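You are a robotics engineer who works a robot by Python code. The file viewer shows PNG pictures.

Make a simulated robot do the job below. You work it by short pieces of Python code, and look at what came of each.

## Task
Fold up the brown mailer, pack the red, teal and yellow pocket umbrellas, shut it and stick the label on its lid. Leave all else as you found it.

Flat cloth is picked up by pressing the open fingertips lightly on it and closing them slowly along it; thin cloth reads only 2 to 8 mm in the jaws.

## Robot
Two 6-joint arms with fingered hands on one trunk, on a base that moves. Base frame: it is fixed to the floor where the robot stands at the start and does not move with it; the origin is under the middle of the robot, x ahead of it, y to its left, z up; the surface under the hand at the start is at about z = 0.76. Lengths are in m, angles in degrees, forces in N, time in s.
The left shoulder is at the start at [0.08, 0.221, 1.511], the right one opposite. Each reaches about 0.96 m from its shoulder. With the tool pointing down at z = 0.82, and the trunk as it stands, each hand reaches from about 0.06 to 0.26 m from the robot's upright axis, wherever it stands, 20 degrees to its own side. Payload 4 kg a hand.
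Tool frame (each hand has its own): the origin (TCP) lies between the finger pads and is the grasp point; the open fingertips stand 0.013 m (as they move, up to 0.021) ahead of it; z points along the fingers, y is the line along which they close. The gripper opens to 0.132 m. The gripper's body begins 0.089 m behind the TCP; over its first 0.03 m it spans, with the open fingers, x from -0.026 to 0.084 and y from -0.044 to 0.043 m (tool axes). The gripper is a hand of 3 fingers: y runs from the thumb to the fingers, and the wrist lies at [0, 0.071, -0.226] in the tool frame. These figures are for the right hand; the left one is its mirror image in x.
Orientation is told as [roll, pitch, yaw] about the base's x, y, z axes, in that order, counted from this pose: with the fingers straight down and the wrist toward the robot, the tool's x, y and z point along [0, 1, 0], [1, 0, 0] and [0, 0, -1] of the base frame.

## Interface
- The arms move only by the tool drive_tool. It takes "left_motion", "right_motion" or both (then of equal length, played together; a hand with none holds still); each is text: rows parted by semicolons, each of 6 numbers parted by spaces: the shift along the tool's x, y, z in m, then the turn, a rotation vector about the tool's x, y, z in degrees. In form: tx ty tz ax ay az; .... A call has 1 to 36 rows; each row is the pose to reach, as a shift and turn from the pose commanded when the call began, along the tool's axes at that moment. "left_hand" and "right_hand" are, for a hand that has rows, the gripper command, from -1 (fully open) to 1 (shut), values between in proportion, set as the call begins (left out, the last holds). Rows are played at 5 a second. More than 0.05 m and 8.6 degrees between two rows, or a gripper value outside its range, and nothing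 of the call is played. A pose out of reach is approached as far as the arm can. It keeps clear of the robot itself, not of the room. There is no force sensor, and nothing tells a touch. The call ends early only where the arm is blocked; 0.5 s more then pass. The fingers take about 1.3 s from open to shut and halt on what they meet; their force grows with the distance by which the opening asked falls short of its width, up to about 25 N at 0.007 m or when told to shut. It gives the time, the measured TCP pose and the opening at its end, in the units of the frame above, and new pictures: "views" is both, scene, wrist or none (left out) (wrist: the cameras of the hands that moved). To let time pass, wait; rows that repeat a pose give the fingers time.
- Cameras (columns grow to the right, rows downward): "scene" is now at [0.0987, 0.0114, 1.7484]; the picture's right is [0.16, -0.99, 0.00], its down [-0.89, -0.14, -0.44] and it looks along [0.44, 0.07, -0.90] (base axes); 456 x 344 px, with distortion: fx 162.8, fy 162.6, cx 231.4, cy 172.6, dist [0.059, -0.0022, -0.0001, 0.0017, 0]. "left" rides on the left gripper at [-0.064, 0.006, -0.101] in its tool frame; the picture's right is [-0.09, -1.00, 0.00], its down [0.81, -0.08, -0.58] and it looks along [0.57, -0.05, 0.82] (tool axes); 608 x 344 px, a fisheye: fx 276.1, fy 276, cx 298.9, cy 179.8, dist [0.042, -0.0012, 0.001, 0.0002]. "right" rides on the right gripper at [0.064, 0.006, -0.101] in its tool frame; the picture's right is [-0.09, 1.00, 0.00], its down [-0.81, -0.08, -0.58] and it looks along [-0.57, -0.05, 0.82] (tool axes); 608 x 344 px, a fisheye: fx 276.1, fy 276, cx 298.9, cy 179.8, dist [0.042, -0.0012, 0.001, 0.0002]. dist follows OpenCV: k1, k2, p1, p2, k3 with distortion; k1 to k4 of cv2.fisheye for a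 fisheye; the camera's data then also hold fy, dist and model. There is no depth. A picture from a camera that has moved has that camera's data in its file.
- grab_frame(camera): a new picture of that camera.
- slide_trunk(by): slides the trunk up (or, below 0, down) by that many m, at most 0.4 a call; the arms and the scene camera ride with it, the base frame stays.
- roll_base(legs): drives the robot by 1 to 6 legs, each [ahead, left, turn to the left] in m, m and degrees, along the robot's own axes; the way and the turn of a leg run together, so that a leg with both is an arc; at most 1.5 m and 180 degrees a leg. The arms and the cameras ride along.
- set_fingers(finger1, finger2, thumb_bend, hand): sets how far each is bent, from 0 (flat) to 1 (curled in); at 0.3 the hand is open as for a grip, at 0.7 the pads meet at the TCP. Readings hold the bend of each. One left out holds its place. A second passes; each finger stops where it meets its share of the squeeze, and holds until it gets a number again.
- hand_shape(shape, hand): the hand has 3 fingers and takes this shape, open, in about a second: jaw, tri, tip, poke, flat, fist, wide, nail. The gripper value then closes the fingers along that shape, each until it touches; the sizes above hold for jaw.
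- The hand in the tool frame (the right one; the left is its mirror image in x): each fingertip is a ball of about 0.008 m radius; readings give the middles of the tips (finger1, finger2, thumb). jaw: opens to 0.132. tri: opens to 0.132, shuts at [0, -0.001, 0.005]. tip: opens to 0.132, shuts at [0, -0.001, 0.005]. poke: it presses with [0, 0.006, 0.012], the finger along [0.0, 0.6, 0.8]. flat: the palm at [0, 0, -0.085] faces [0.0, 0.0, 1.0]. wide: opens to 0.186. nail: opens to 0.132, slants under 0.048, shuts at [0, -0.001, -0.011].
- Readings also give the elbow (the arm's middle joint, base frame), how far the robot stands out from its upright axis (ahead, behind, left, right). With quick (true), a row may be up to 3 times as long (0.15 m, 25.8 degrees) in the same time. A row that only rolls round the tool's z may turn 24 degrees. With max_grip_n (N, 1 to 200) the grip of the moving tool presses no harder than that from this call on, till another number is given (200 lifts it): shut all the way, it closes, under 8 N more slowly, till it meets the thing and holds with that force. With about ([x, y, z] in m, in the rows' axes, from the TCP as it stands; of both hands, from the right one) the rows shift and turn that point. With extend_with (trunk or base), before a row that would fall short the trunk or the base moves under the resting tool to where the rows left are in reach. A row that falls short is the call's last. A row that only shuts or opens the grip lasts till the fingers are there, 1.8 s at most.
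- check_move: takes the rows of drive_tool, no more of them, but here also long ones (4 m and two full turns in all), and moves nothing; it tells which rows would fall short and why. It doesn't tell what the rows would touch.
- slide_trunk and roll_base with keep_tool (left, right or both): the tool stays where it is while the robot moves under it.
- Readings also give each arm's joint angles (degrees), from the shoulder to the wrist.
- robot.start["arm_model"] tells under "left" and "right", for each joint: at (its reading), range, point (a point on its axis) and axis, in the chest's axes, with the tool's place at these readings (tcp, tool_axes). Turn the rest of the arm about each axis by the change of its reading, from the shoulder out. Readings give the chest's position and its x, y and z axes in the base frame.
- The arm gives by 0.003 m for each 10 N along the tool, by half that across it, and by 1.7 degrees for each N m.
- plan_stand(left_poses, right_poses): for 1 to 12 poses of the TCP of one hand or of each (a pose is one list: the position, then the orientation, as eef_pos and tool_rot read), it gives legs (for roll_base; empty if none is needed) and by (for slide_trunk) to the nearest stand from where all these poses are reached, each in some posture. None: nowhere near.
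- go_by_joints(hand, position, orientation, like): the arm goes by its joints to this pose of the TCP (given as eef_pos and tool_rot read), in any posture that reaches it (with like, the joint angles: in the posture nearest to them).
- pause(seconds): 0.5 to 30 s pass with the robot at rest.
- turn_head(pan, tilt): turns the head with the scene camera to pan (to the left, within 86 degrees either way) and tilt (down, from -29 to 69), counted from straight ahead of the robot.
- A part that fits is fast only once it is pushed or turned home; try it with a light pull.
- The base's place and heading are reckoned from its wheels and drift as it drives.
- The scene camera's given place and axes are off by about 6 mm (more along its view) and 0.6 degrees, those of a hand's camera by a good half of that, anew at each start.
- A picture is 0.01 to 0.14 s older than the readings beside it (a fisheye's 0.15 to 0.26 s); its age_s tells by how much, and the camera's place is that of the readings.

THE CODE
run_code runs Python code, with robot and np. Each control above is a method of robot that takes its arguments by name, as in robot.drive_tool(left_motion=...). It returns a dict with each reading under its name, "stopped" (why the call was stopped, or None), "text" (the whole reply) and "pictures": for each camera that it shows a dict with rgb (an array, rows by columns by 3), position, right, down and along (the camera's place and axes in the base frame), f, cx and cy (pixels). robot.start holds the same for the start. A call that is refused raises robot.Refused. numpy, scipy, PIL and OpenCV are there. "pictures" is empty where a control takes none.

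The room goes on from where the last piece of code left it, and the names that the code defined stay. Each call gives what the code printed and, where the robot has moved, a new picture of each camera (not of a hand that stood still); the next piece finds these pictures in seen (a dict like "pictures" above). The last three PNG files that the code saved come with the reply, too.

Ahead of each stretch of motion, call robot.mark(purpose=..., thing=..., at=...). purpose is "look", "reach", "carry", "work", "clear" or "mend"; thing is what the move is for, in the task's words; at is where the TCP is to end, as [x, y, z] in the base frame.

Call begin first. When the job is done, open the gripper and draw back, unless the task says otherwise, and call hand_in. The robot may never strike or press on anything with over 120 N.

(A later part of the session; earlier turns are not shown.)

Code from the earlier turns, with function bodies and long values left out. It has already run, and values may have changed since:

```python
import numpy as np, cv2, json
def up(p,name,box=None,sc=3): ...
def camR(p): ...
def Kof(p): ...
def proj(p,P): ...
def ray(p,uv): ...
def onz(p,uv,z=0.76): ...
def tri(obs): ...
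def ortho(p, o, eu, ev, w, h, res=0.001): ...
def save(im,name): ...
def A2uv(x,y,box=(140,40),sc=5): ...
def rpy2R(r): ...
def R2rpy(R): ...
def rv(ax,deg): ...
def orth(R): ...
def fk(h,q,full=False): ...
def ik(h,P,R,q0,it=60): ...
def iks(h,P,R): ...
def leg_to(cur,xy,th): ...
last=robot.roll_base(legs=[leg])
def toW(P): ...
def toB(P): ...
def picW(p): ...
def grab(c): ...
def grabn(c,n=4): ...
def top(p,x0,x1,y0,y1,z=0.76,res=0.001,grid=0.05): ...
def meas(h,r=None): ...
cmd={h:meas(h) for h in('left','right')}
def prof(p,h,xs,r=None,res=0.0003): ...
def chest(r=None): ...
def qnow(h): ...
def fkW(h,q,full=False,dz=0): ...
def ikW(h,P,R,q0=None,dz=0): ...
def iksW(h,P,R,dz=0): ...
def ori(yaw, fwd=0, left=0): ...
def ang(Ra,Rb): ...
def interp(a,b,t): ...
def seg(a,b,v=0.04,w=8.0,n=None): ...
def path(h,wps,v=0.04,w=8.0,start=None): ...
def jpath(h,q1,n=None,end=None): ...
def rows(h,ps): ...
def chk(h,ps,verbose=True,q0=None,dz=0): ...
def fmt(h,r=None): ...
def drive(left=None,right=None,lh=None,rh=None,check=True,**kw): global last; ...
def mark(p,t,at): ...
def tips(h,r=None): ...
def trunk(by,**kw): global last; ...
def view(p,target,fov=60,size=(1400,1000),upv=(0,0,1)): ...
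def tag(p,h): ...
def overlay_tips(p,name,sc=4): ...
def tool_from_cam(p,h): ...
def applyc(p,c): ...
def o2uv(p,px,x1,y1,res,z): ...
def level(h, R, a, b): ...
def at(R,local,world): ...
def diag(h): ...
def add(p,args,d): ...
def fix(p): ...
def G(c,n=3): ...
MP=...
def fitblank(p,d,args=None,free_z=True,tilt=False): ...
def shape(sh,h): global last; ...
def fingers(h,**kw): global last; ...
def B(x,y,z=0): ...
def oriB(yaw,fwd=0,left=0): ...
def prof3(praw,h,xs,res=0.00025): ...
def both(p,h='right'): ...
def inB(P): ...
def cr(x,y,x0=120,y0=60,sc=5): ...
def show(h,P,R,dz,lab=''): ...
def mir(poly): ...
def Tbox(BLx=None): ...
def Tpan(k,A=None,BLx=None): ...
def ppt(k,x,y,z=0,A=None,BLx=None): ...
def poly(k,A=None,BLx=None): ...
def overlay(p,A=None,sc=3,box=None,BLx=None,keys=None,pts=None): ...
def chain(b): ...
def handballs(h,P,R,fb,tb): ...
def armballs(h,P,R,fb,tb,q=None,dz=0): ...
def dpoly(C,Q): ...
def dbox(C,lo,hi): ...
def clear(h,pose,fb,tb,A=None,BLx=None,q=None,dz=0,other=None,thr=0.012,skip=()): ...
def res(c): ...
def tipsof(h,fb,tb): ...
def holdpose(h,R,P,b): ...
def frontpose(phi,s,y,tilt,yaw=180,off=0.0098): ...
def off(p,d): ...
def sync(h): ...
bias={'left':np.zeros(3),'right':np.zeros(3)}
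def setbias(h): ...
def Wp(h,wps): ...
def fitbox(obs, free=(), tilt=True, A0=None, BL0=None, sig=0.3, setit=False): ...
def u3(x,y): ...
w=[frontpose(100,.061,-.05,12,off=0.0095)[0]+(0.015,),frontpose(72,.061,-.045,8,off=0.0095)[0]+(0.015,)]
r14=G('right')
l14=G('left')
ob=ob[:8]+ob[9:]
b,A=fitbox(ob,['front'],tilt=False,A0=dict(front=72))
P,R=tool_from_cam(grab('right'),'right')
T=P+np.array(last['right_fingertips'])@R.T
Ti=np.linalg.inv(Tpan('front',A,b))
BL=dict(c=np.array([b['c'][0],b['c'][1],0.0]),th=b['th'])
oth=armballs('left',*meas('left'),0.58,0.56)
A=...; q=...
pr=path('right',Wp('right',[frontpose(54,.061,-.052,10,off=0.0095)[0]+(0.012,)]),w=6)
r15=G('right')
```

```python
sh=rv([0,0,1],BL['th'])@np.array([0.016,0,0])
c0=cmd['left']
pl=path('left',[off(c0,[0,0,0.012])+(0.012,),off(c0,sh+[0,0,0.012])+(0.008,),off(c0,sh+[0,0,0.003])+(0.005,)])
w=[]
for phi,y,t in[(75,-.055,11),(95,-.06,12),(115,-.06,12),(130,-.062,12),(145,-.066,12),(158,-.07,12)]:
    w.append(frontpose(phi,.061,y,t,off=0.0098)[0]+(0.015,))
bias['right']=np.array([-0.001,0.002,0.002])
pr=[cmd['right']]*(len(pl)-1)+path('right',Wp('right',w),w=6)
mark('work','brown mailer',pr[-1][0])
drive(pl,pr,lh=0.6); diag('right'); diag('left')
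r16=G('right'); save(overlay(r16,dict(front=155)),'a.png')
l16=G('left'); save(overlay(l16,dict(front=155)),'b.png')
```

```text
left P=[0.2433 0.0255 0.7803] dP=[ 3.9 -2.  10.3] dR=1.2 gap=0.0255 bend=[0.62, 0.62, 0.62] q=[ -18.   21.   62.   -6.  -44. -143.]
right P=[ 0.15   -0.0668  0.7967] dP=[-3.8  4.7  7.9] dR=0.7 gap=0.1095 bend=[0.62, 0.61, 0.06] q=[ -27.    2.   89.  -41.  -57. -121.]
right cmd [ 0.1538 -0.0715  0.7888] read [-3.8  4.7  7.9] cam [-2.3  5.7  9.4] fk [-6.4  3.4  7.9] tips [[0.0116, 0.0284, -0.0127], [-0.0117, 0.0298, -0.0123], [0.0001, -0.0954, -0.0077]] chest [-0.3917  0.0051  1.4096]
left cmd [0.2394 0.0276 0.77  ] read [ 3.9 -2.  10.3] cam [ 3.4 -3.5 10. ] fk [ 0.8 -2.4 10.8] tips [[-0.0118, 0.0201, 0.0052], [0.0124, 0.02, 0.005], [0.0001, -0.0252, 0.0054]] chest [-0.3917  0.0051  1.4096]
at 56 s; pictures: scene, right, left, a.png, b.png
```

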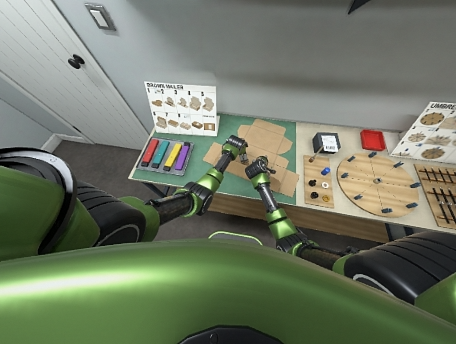

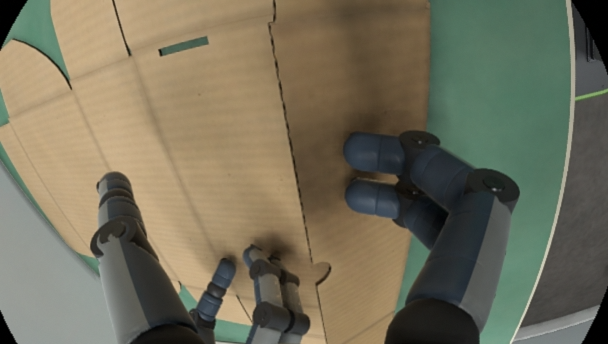

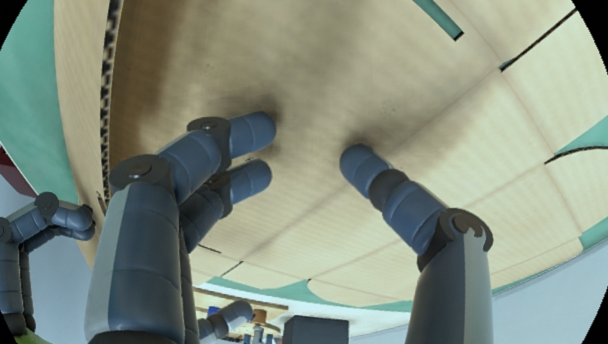

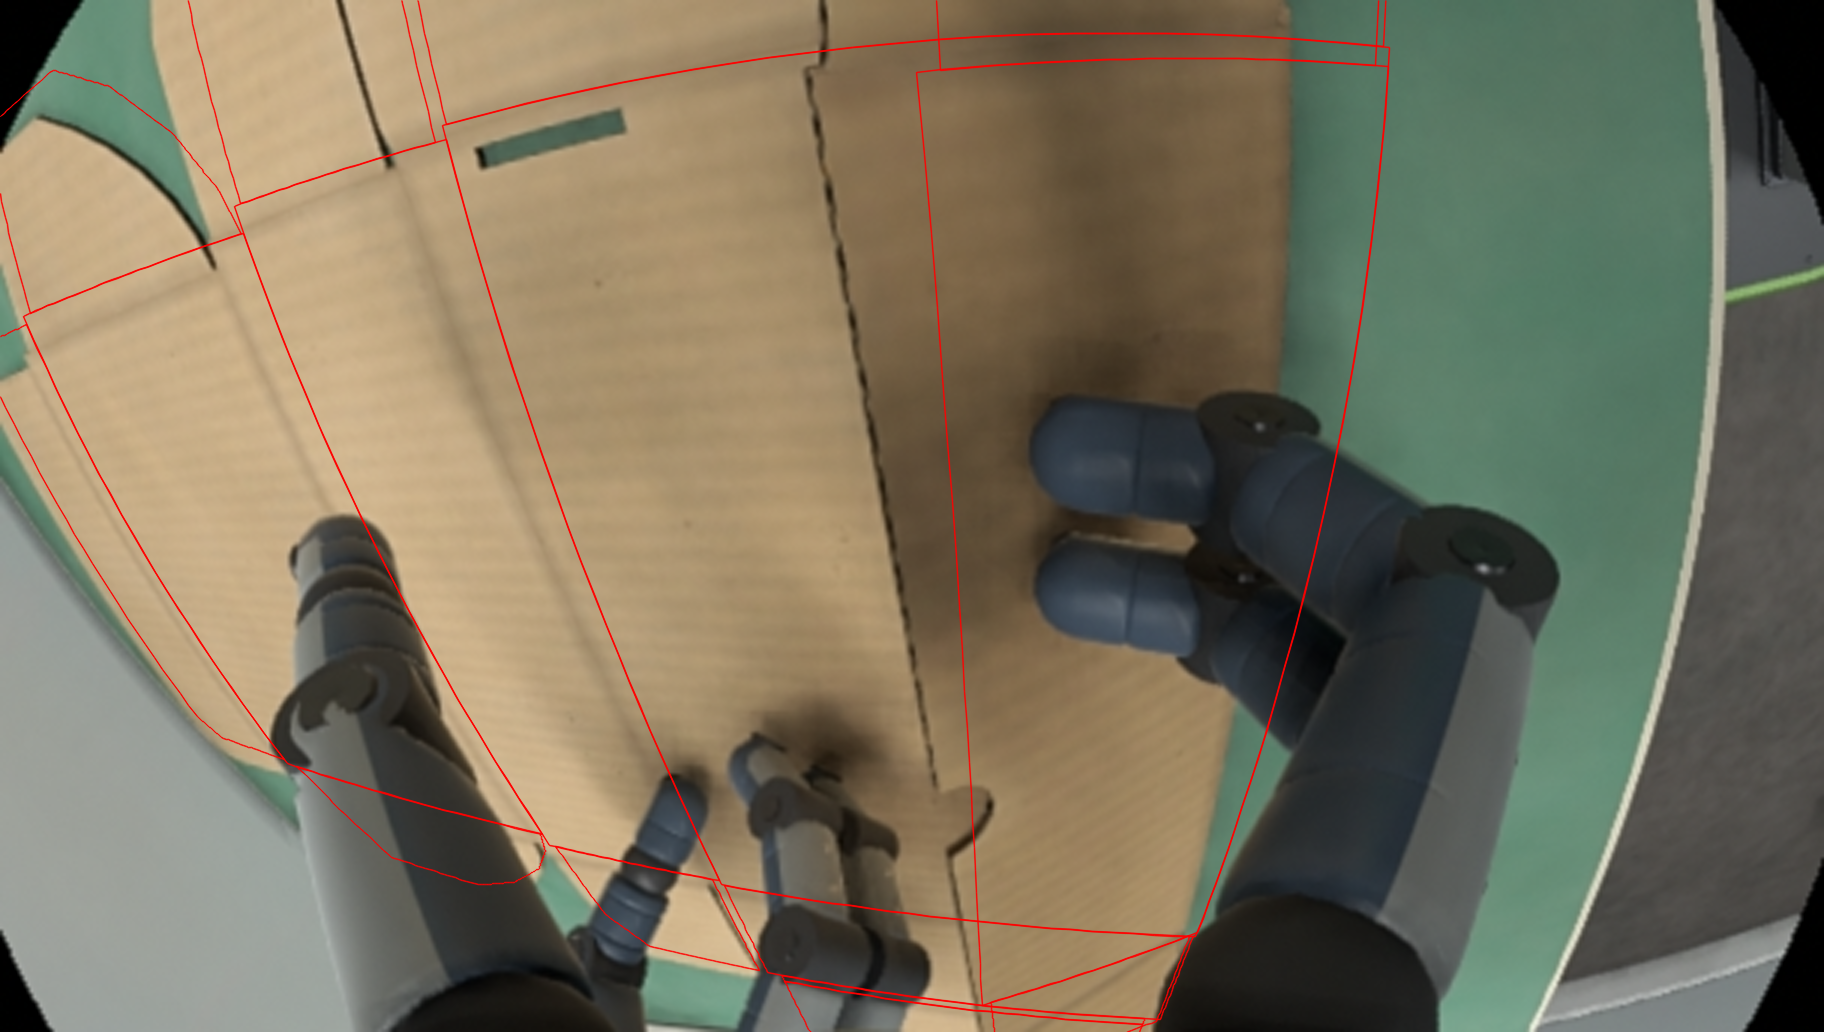

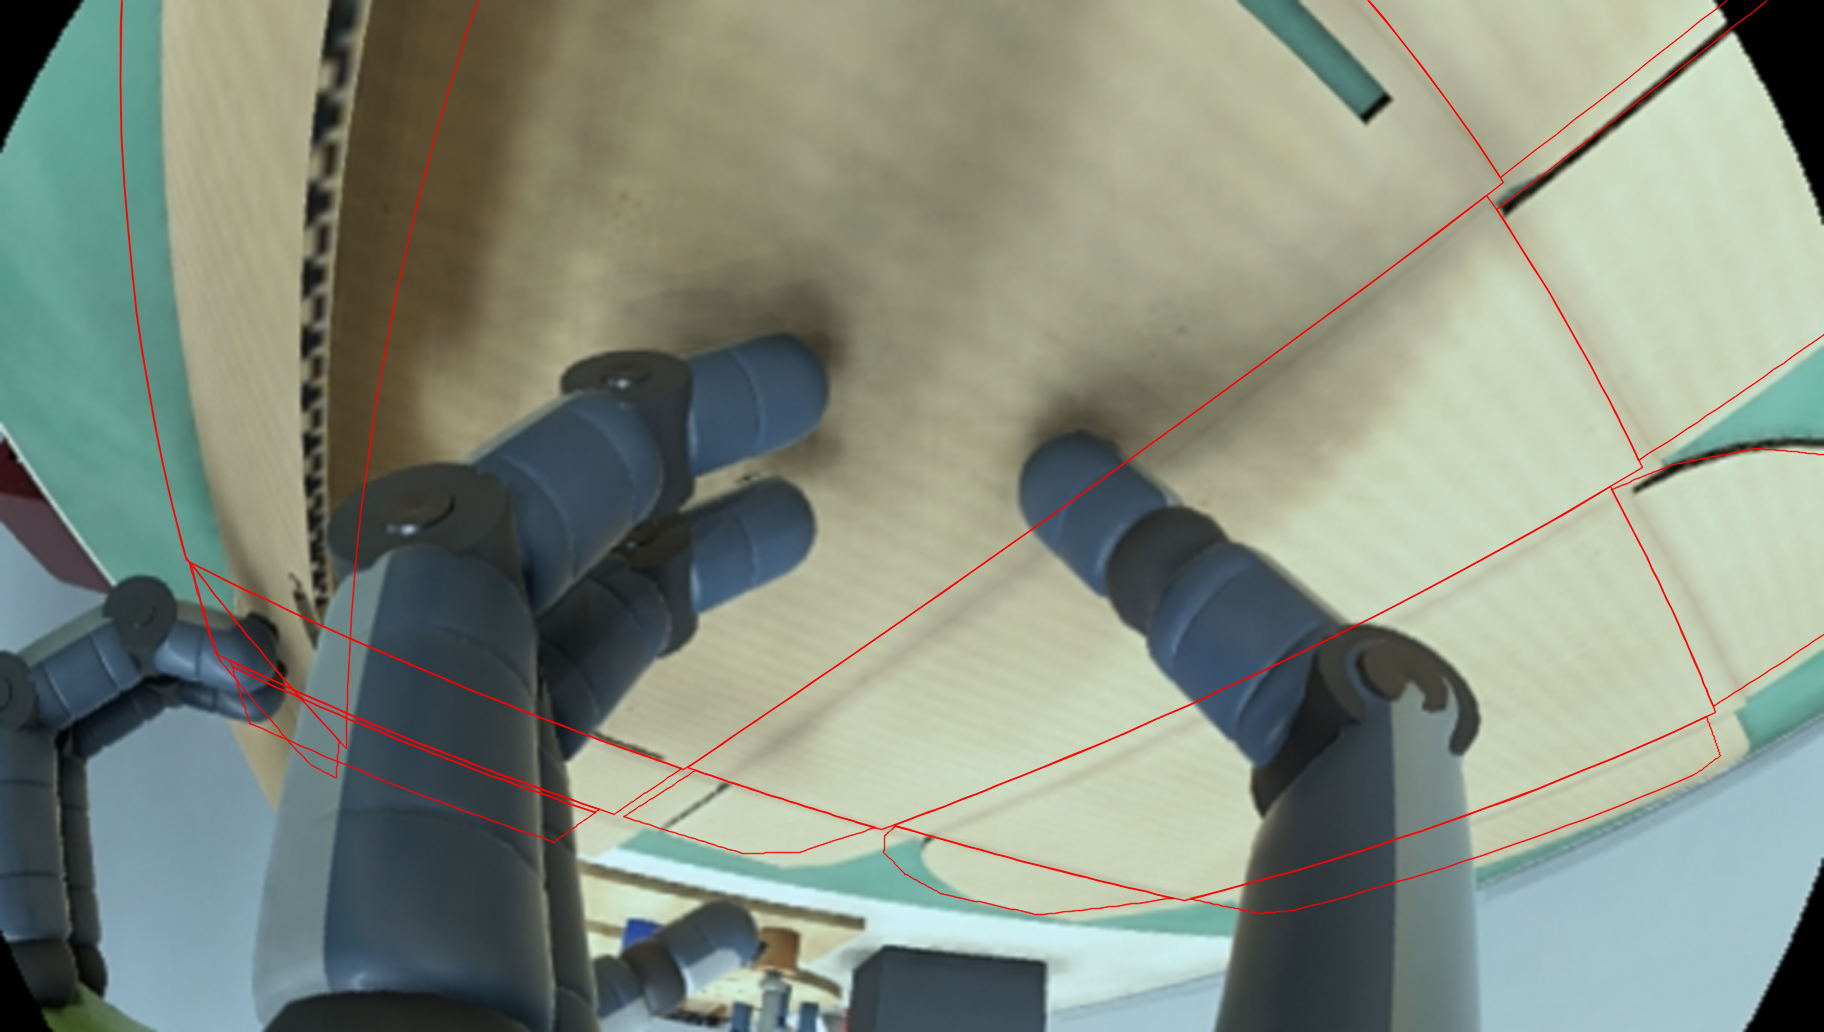

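```python
ob=[(r16,'base',MP['sBRr'],u3(480,158)),(r16,'base',MP['sBRf'],u3(623,120)),(r16,'base',MP['slitBR'],u3(390,167)),(r16,'base',MP['dR0'],u3(215,268)),(r16,'front',(-.162,-.0095),u3(938,792)),(r16,'front',(-.162,.0095),u3(947,853)),(r16,'front',(-.162,-.128),u3(808,70)),
    (l16,'base',MP['sBLr'],u3(1377,110)),(l16,'base',MP['slitBL'],u3(1503,211)),(l16,'base',MP['dL0'],u3(1634,490)),(l16,'base',MP['sFRr'],u3(663,757)),(l16,'base',MP['slitBR'],u3(728,785))]
b,A=fitbox(ob[:-1],['front'],tilt=True,A0=dict(front=145))
print(clear('left',tool_from_cam(grab('left'),'left'),0.62,0.62,A,b,skip=('base','table','back'),thr=0.03)[0])
P,R=tool_from_cam(grab('right'),'right'); T=P+np.array(last['right_fingertips'])@R.T
Ti=np.linalg.inv(Tpan('front',A,b)); print([(Ti@np.r_[t,1])[:3].round(4) for t in T])
save(overlay(r16,A,BLx=b),'a.png'); up(r16,'b.png',(220,220,380,344),8); up(l16,'c.png',(50,130,180,270),8)
```

```text
c [ 0.218  -0.0191 -0.0259] th -14.5 tilt [-0.5  2.4] {'front': 109.3} res [13.5 26.   5.5  7.   3.6  5.1  3.8 16.4  2.2 22.1 45.5]
{'front:f1p': 9, 'front:f2p': 21, 'front:f1m': 11, 'front:f2m': 22}
[array([-0.1459, -0.0727, -0.0213]), array([-0.1461, -0.0493, -0.021 ]), array([-0.2096, -0.0703,  0.0856])]
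at 56 s; pictures: a.png, b.png, c.png
```

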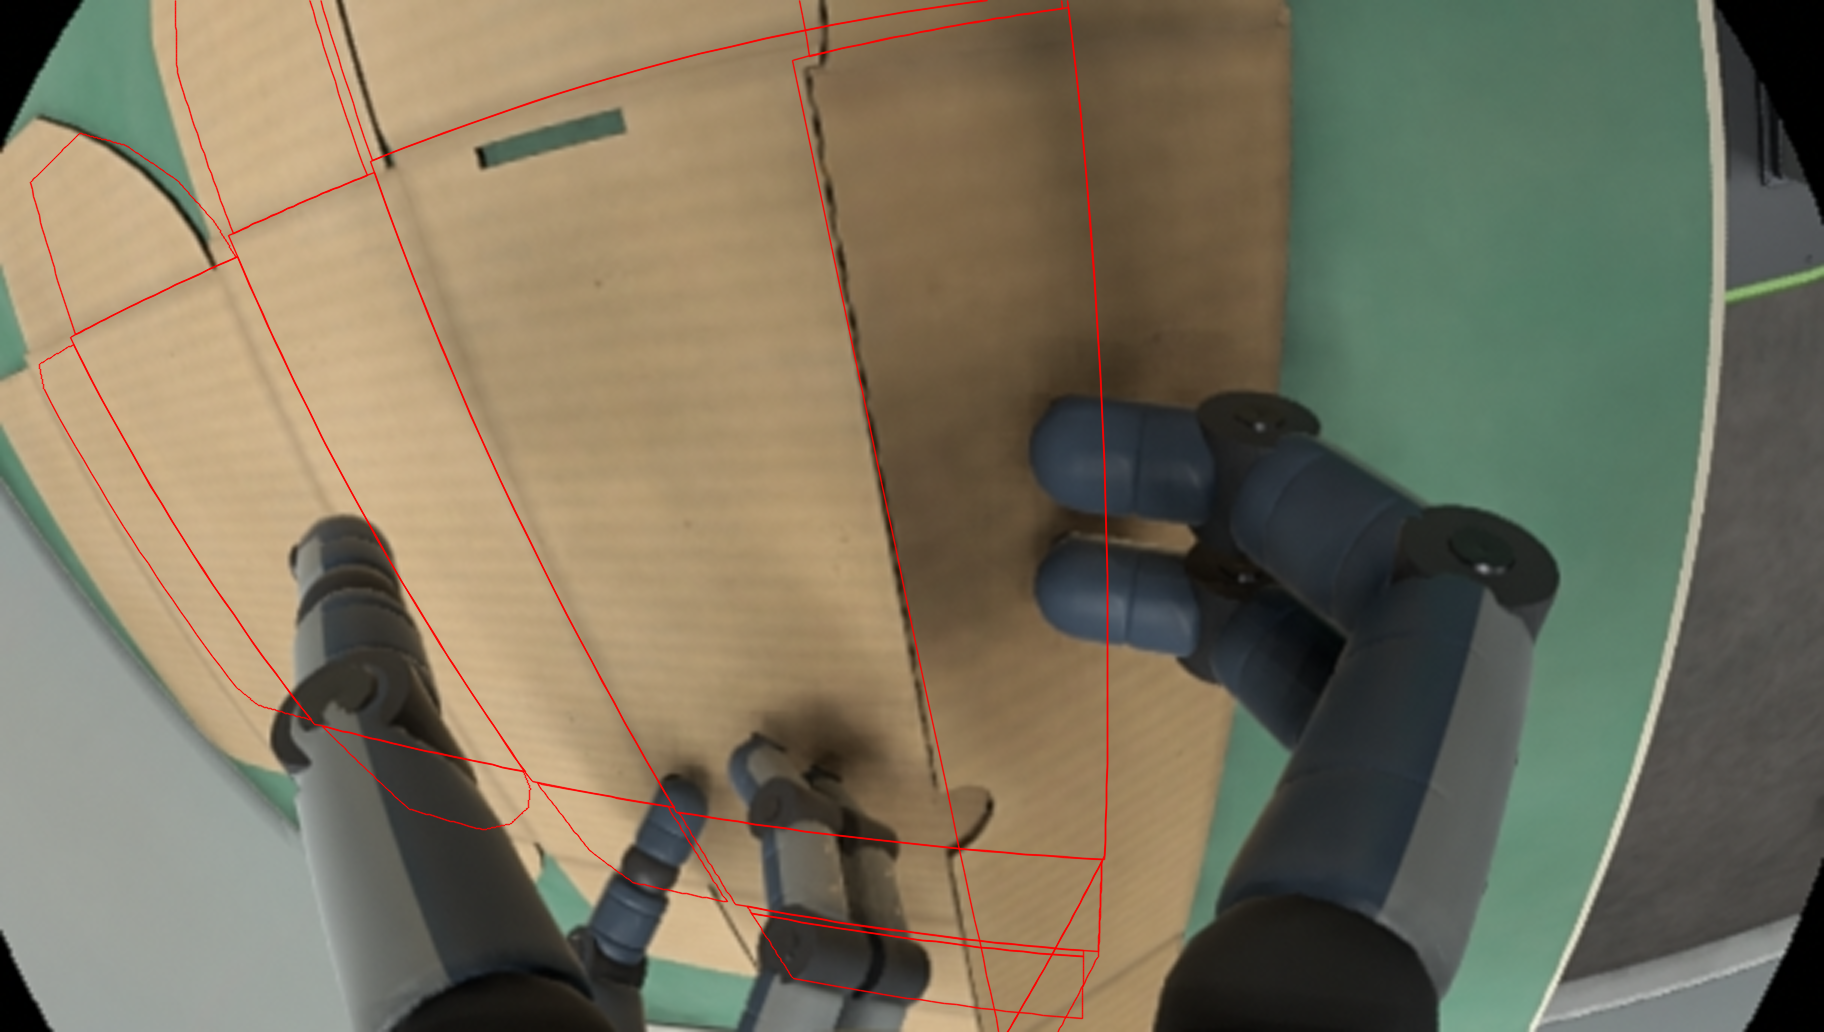

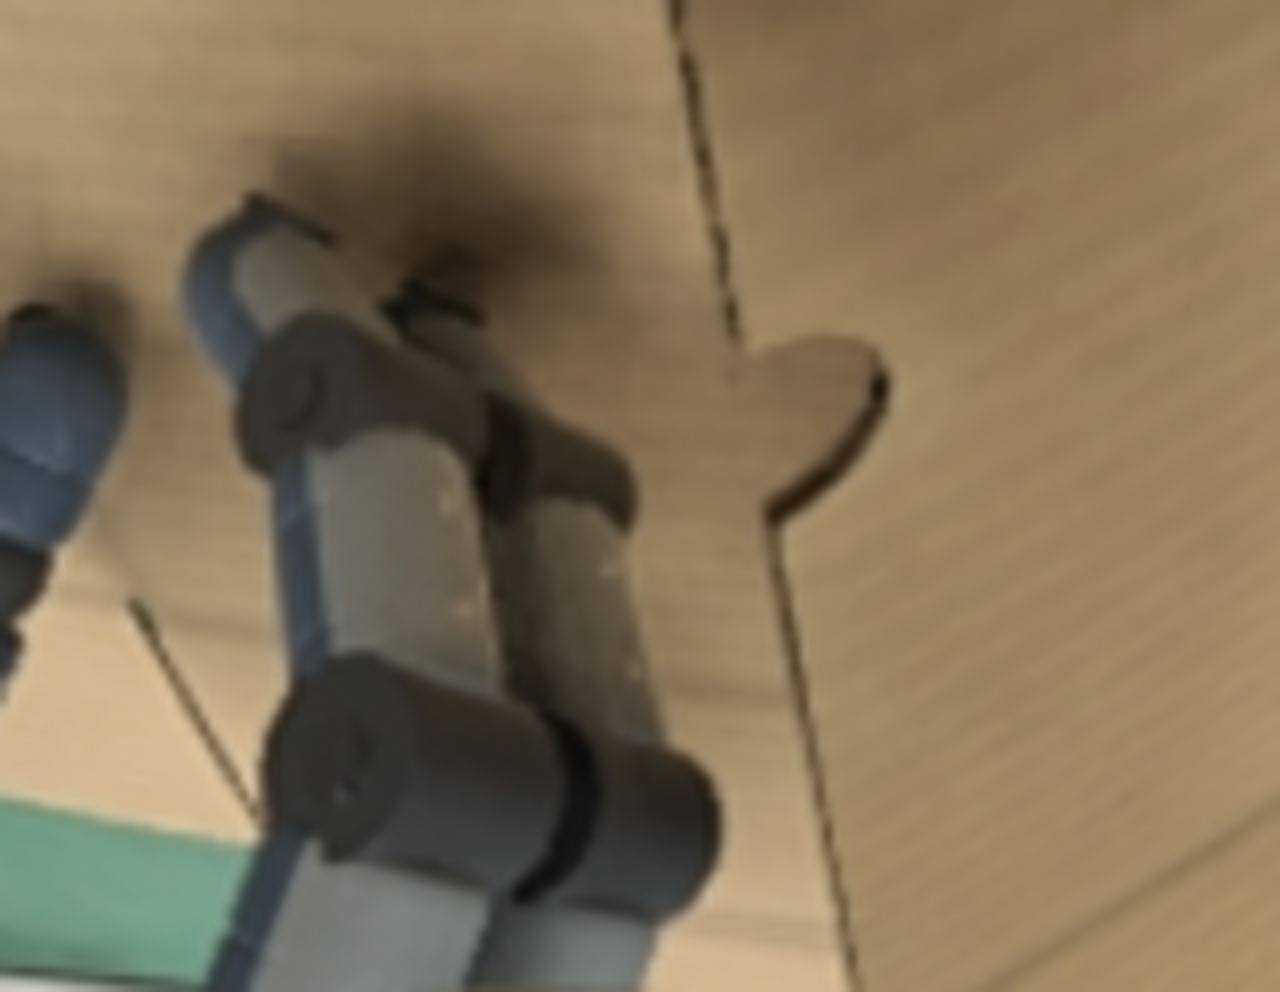

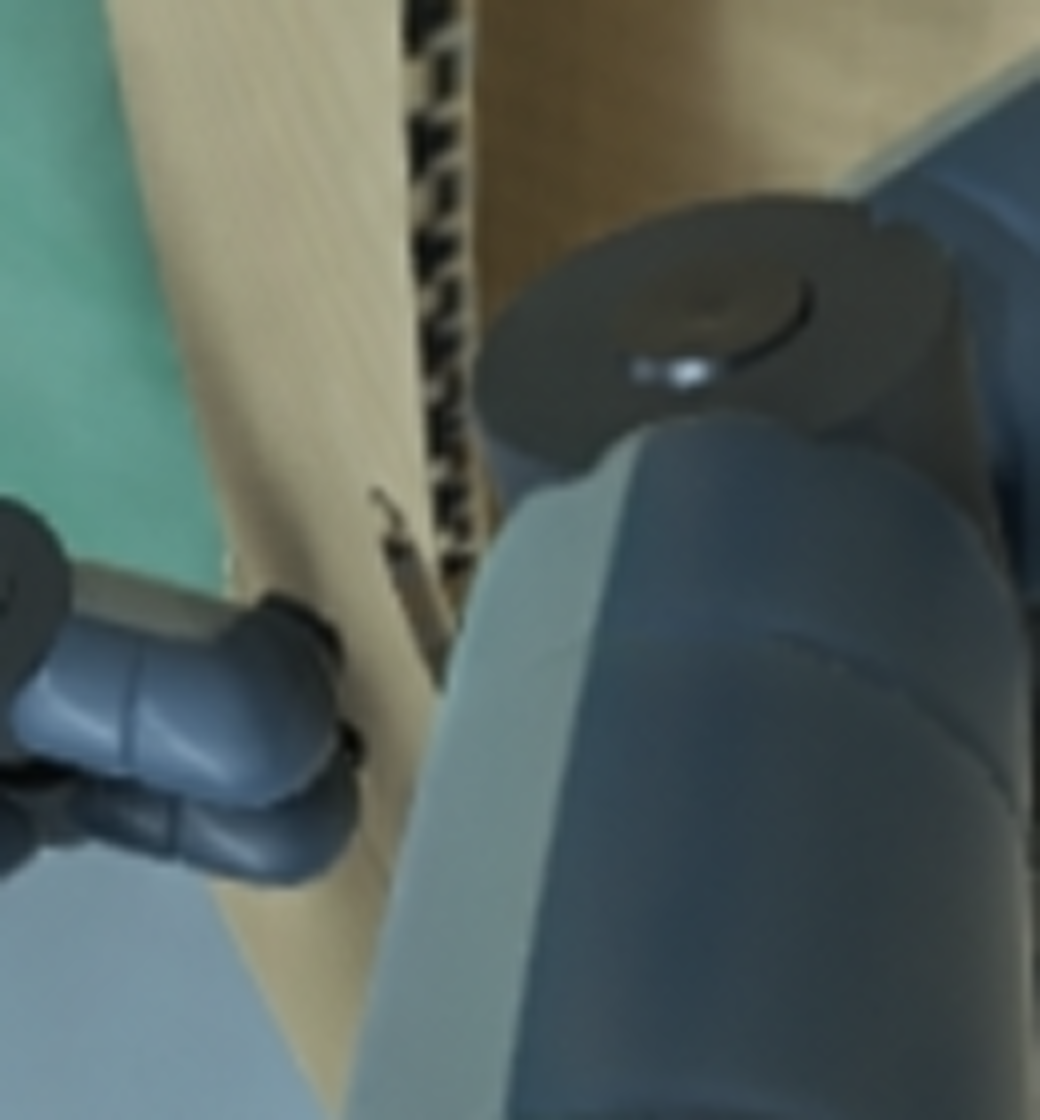

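```python
ob[10]=(l16,'base',MP['sBRr'],u3(663,757)); ob=ob[:11]
b,A=fitbox(ob,['front'],tilt=True,A0=dict(front=145))
print(clear('left',tool_from_cam(grab('left'),'left'),0.62,0.62,A,b,skip=('base','table','back'),thr=0.03)[0])
Ti=np.linalg.inv(Tpan('front',A,b)); print([(Ti@np.r_[t,1])[:3].round(4) for t in T])
save(overlay(r16,A,BLx=b),'a.png'); save(overlay(l16,A,BLx=b),'b.png')
```

```text
c [ 0.1855 -0.0091  0.0055] th -15.8 tilt [0.1 1.8] {'front': 144.8} res [1.7 1.5 1.2 2.1 0.6 1.5 1.5 4.3 1.6 3.  3.2]
{'front:f1p': 5, 'front:f2p': 18, 'front:f1m': 8, 'front:f2m': 19}
[array([-0.1361, -0.0744, -0.0072]), array([-0.1358, -0.051 , -0.0071]), array([-0.2496, -0.0689,  0.0436])]
at 56 s; pictures: a.png, b.png
```

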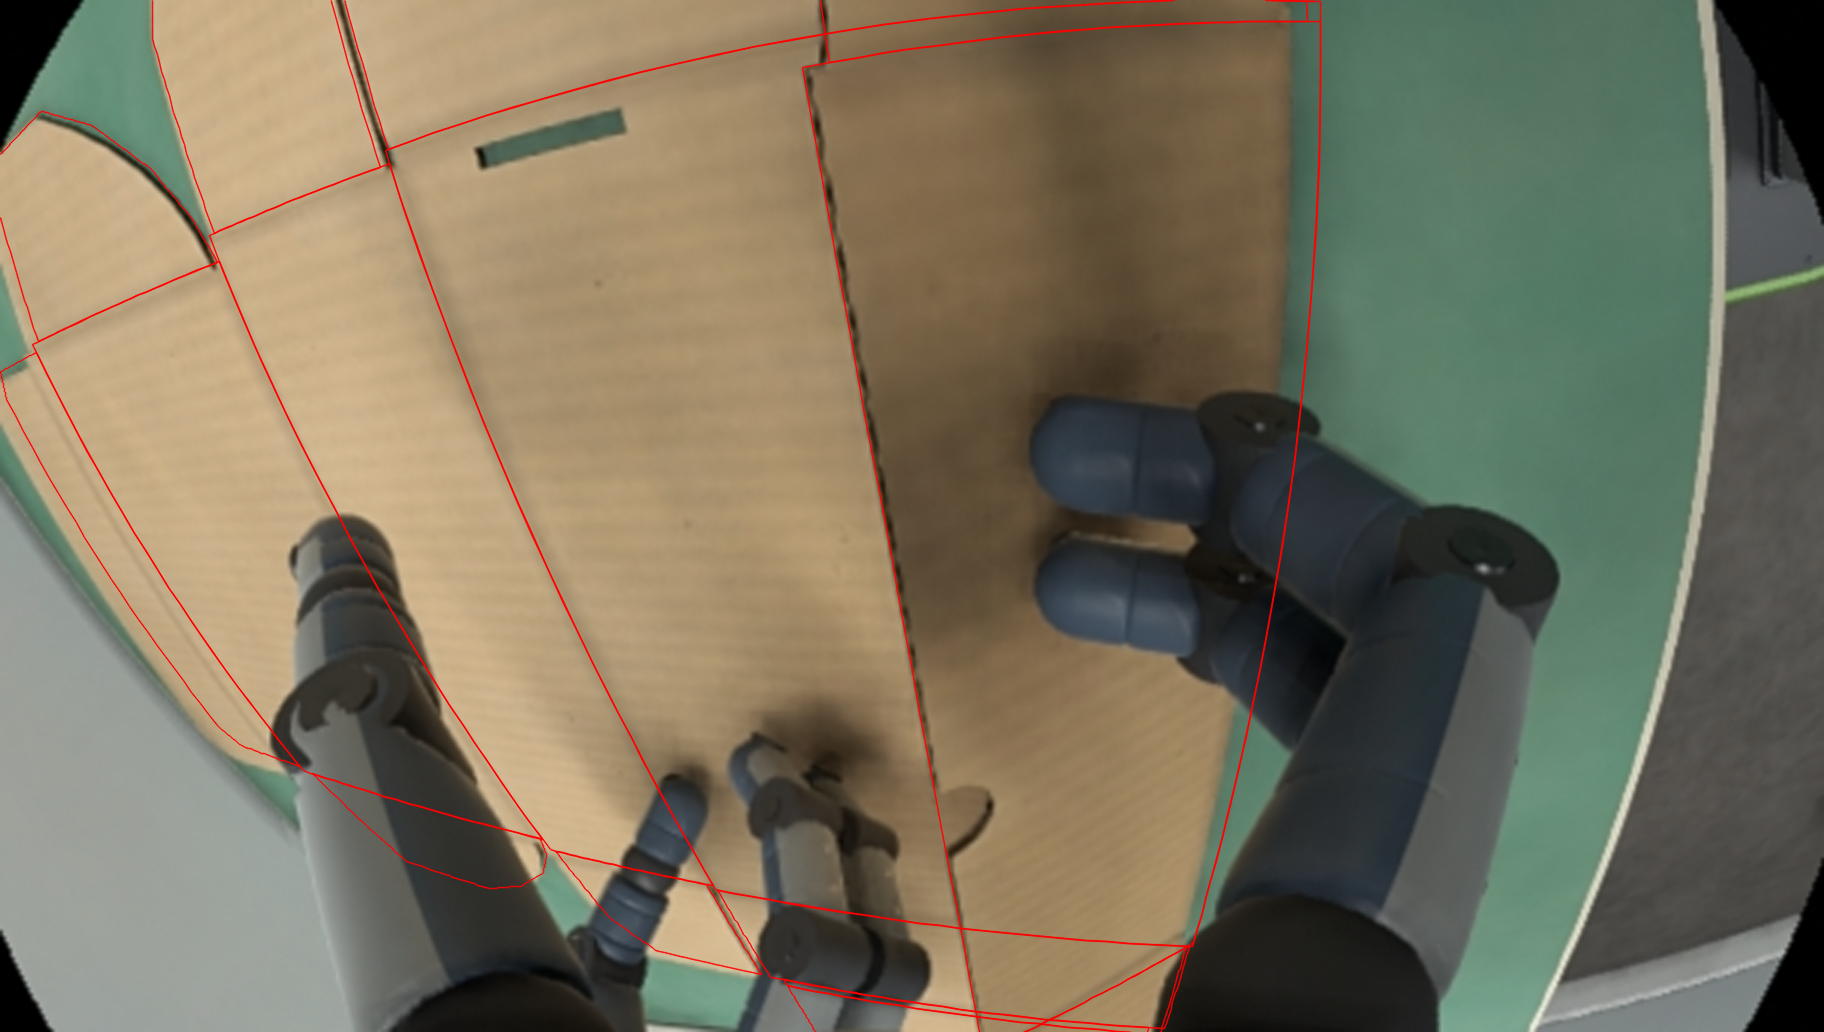

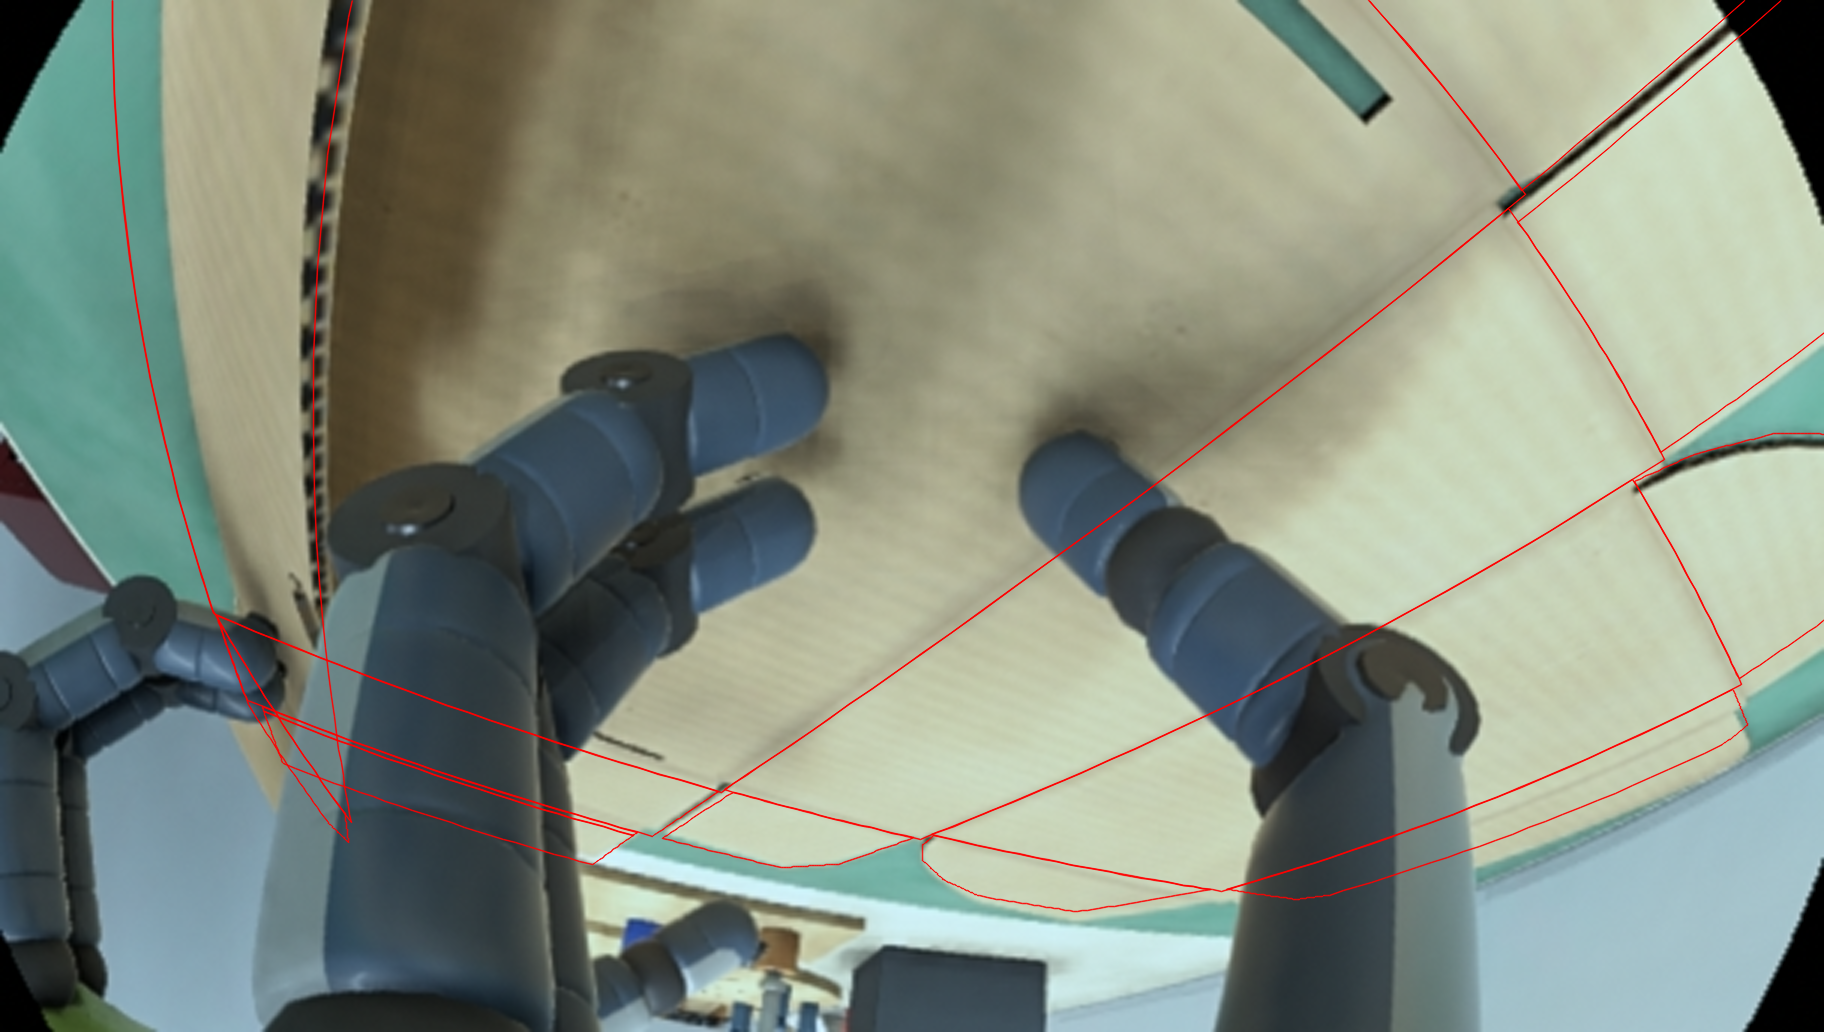

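```python
mark('work','brown mailer',cmd['right'][0])
last=robot.pause(seconds=3)
diag('right')
r17=G('right'); l17=G('left')
print('diff',np.abs(r17['rgb'].astype(int)-r16['rgb']).mean(),np.abs(l17['rgb'].astype(int)-l16['rgb']).mean())
save(np.hstack([cv2.resize(p['rgb'][0:200,60:160],None,fx=6,fy=6,interpolation=cv2.INTER_CUBIC) for p in(l16,l17)]),'a.png')
```

```text
right cmd [ 0.1538 -0.0715  0.7888] read [-3.4  4.4  7.9] cam [-1.9  5.3  9.3] fk [-5.7  2.8  8.3] tips [[0.0116, 0.0284, -0.0127], [-0.0117, 0.0298, -0.0123], [0.0001, -0.0954, -0.0077]] chest [-0.3913  0.005   1.4095]
diff 5.665538300693594 4.237782410240718
at 59 s; pictures: scene, a.png
```

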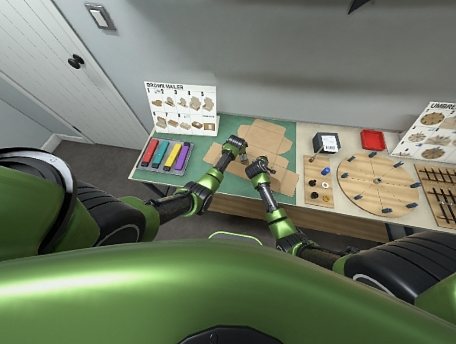

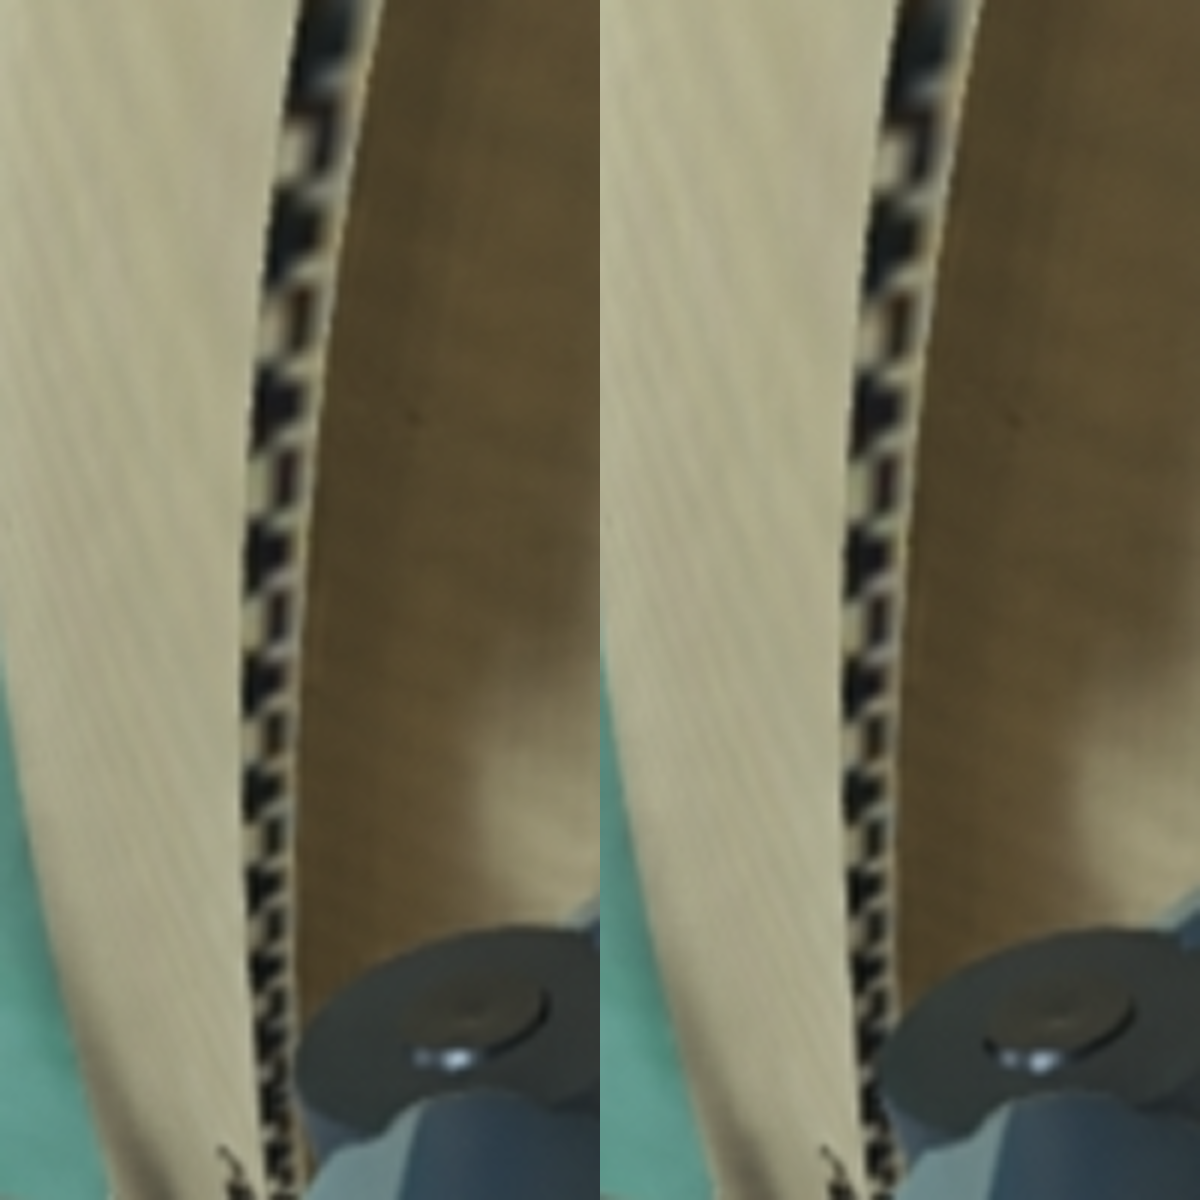

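```python
BL=dict(c=np.array([0.188,-0.009,0.0]),th=-15.8)
w=[frontpose(phi,.058,-.055,12,off=0.0098)[0]+(0.02,) for phi in(125,100,80,62)]
pr=path('right',Wp('right',w),w=6)
mark('clear','brown mailer',pr[-1][0])
drive(right=pr); diag('right'); diag('left')
r18=G('right'); save(overlay(r18,dict(front=75)),'a.png')
l18=G('left'); save(overlay(l18,dict(front=75)),'b.png')
```

```text
right P=[ 0.0839 -0.0369  0.804 ] dP=[-1.2  1.8  0.6] dR=0.2 gap=0.1074 bend=[0.63, 0.61, 0.07] q=[ -36.   -5.   98.  -45.  -63. -117.]
right cmd [ 0.085  -0.0387  0.8034] read [-1.2  1.8  0.6] cam [0.4 1.8 0.4] fk [-4.   0.4  1.6] tips [[0.0119, 0.027, -0.0099], [-0.0116, 0.0288, -0.0105], [0.0001, -0.0954, -0.0077]] chest [-0.389   0.0043  1.4103]
left cmd [0.2394 0.0276 0.77  ] read [ 3.6 -2.4 11.1] cam [ 3.5 -1.7  9. ] fk [ 2.2 -3.  12.5] tips [[-0.0116, 0.0206, 0.005], [0.0124, 0.02, 0.005], [-0.0001, -0.0222, 0.0041]] chest [-0.389   0.0043  1.4103]
at 61 s; pictures: scene, right, a.png, b.png
```

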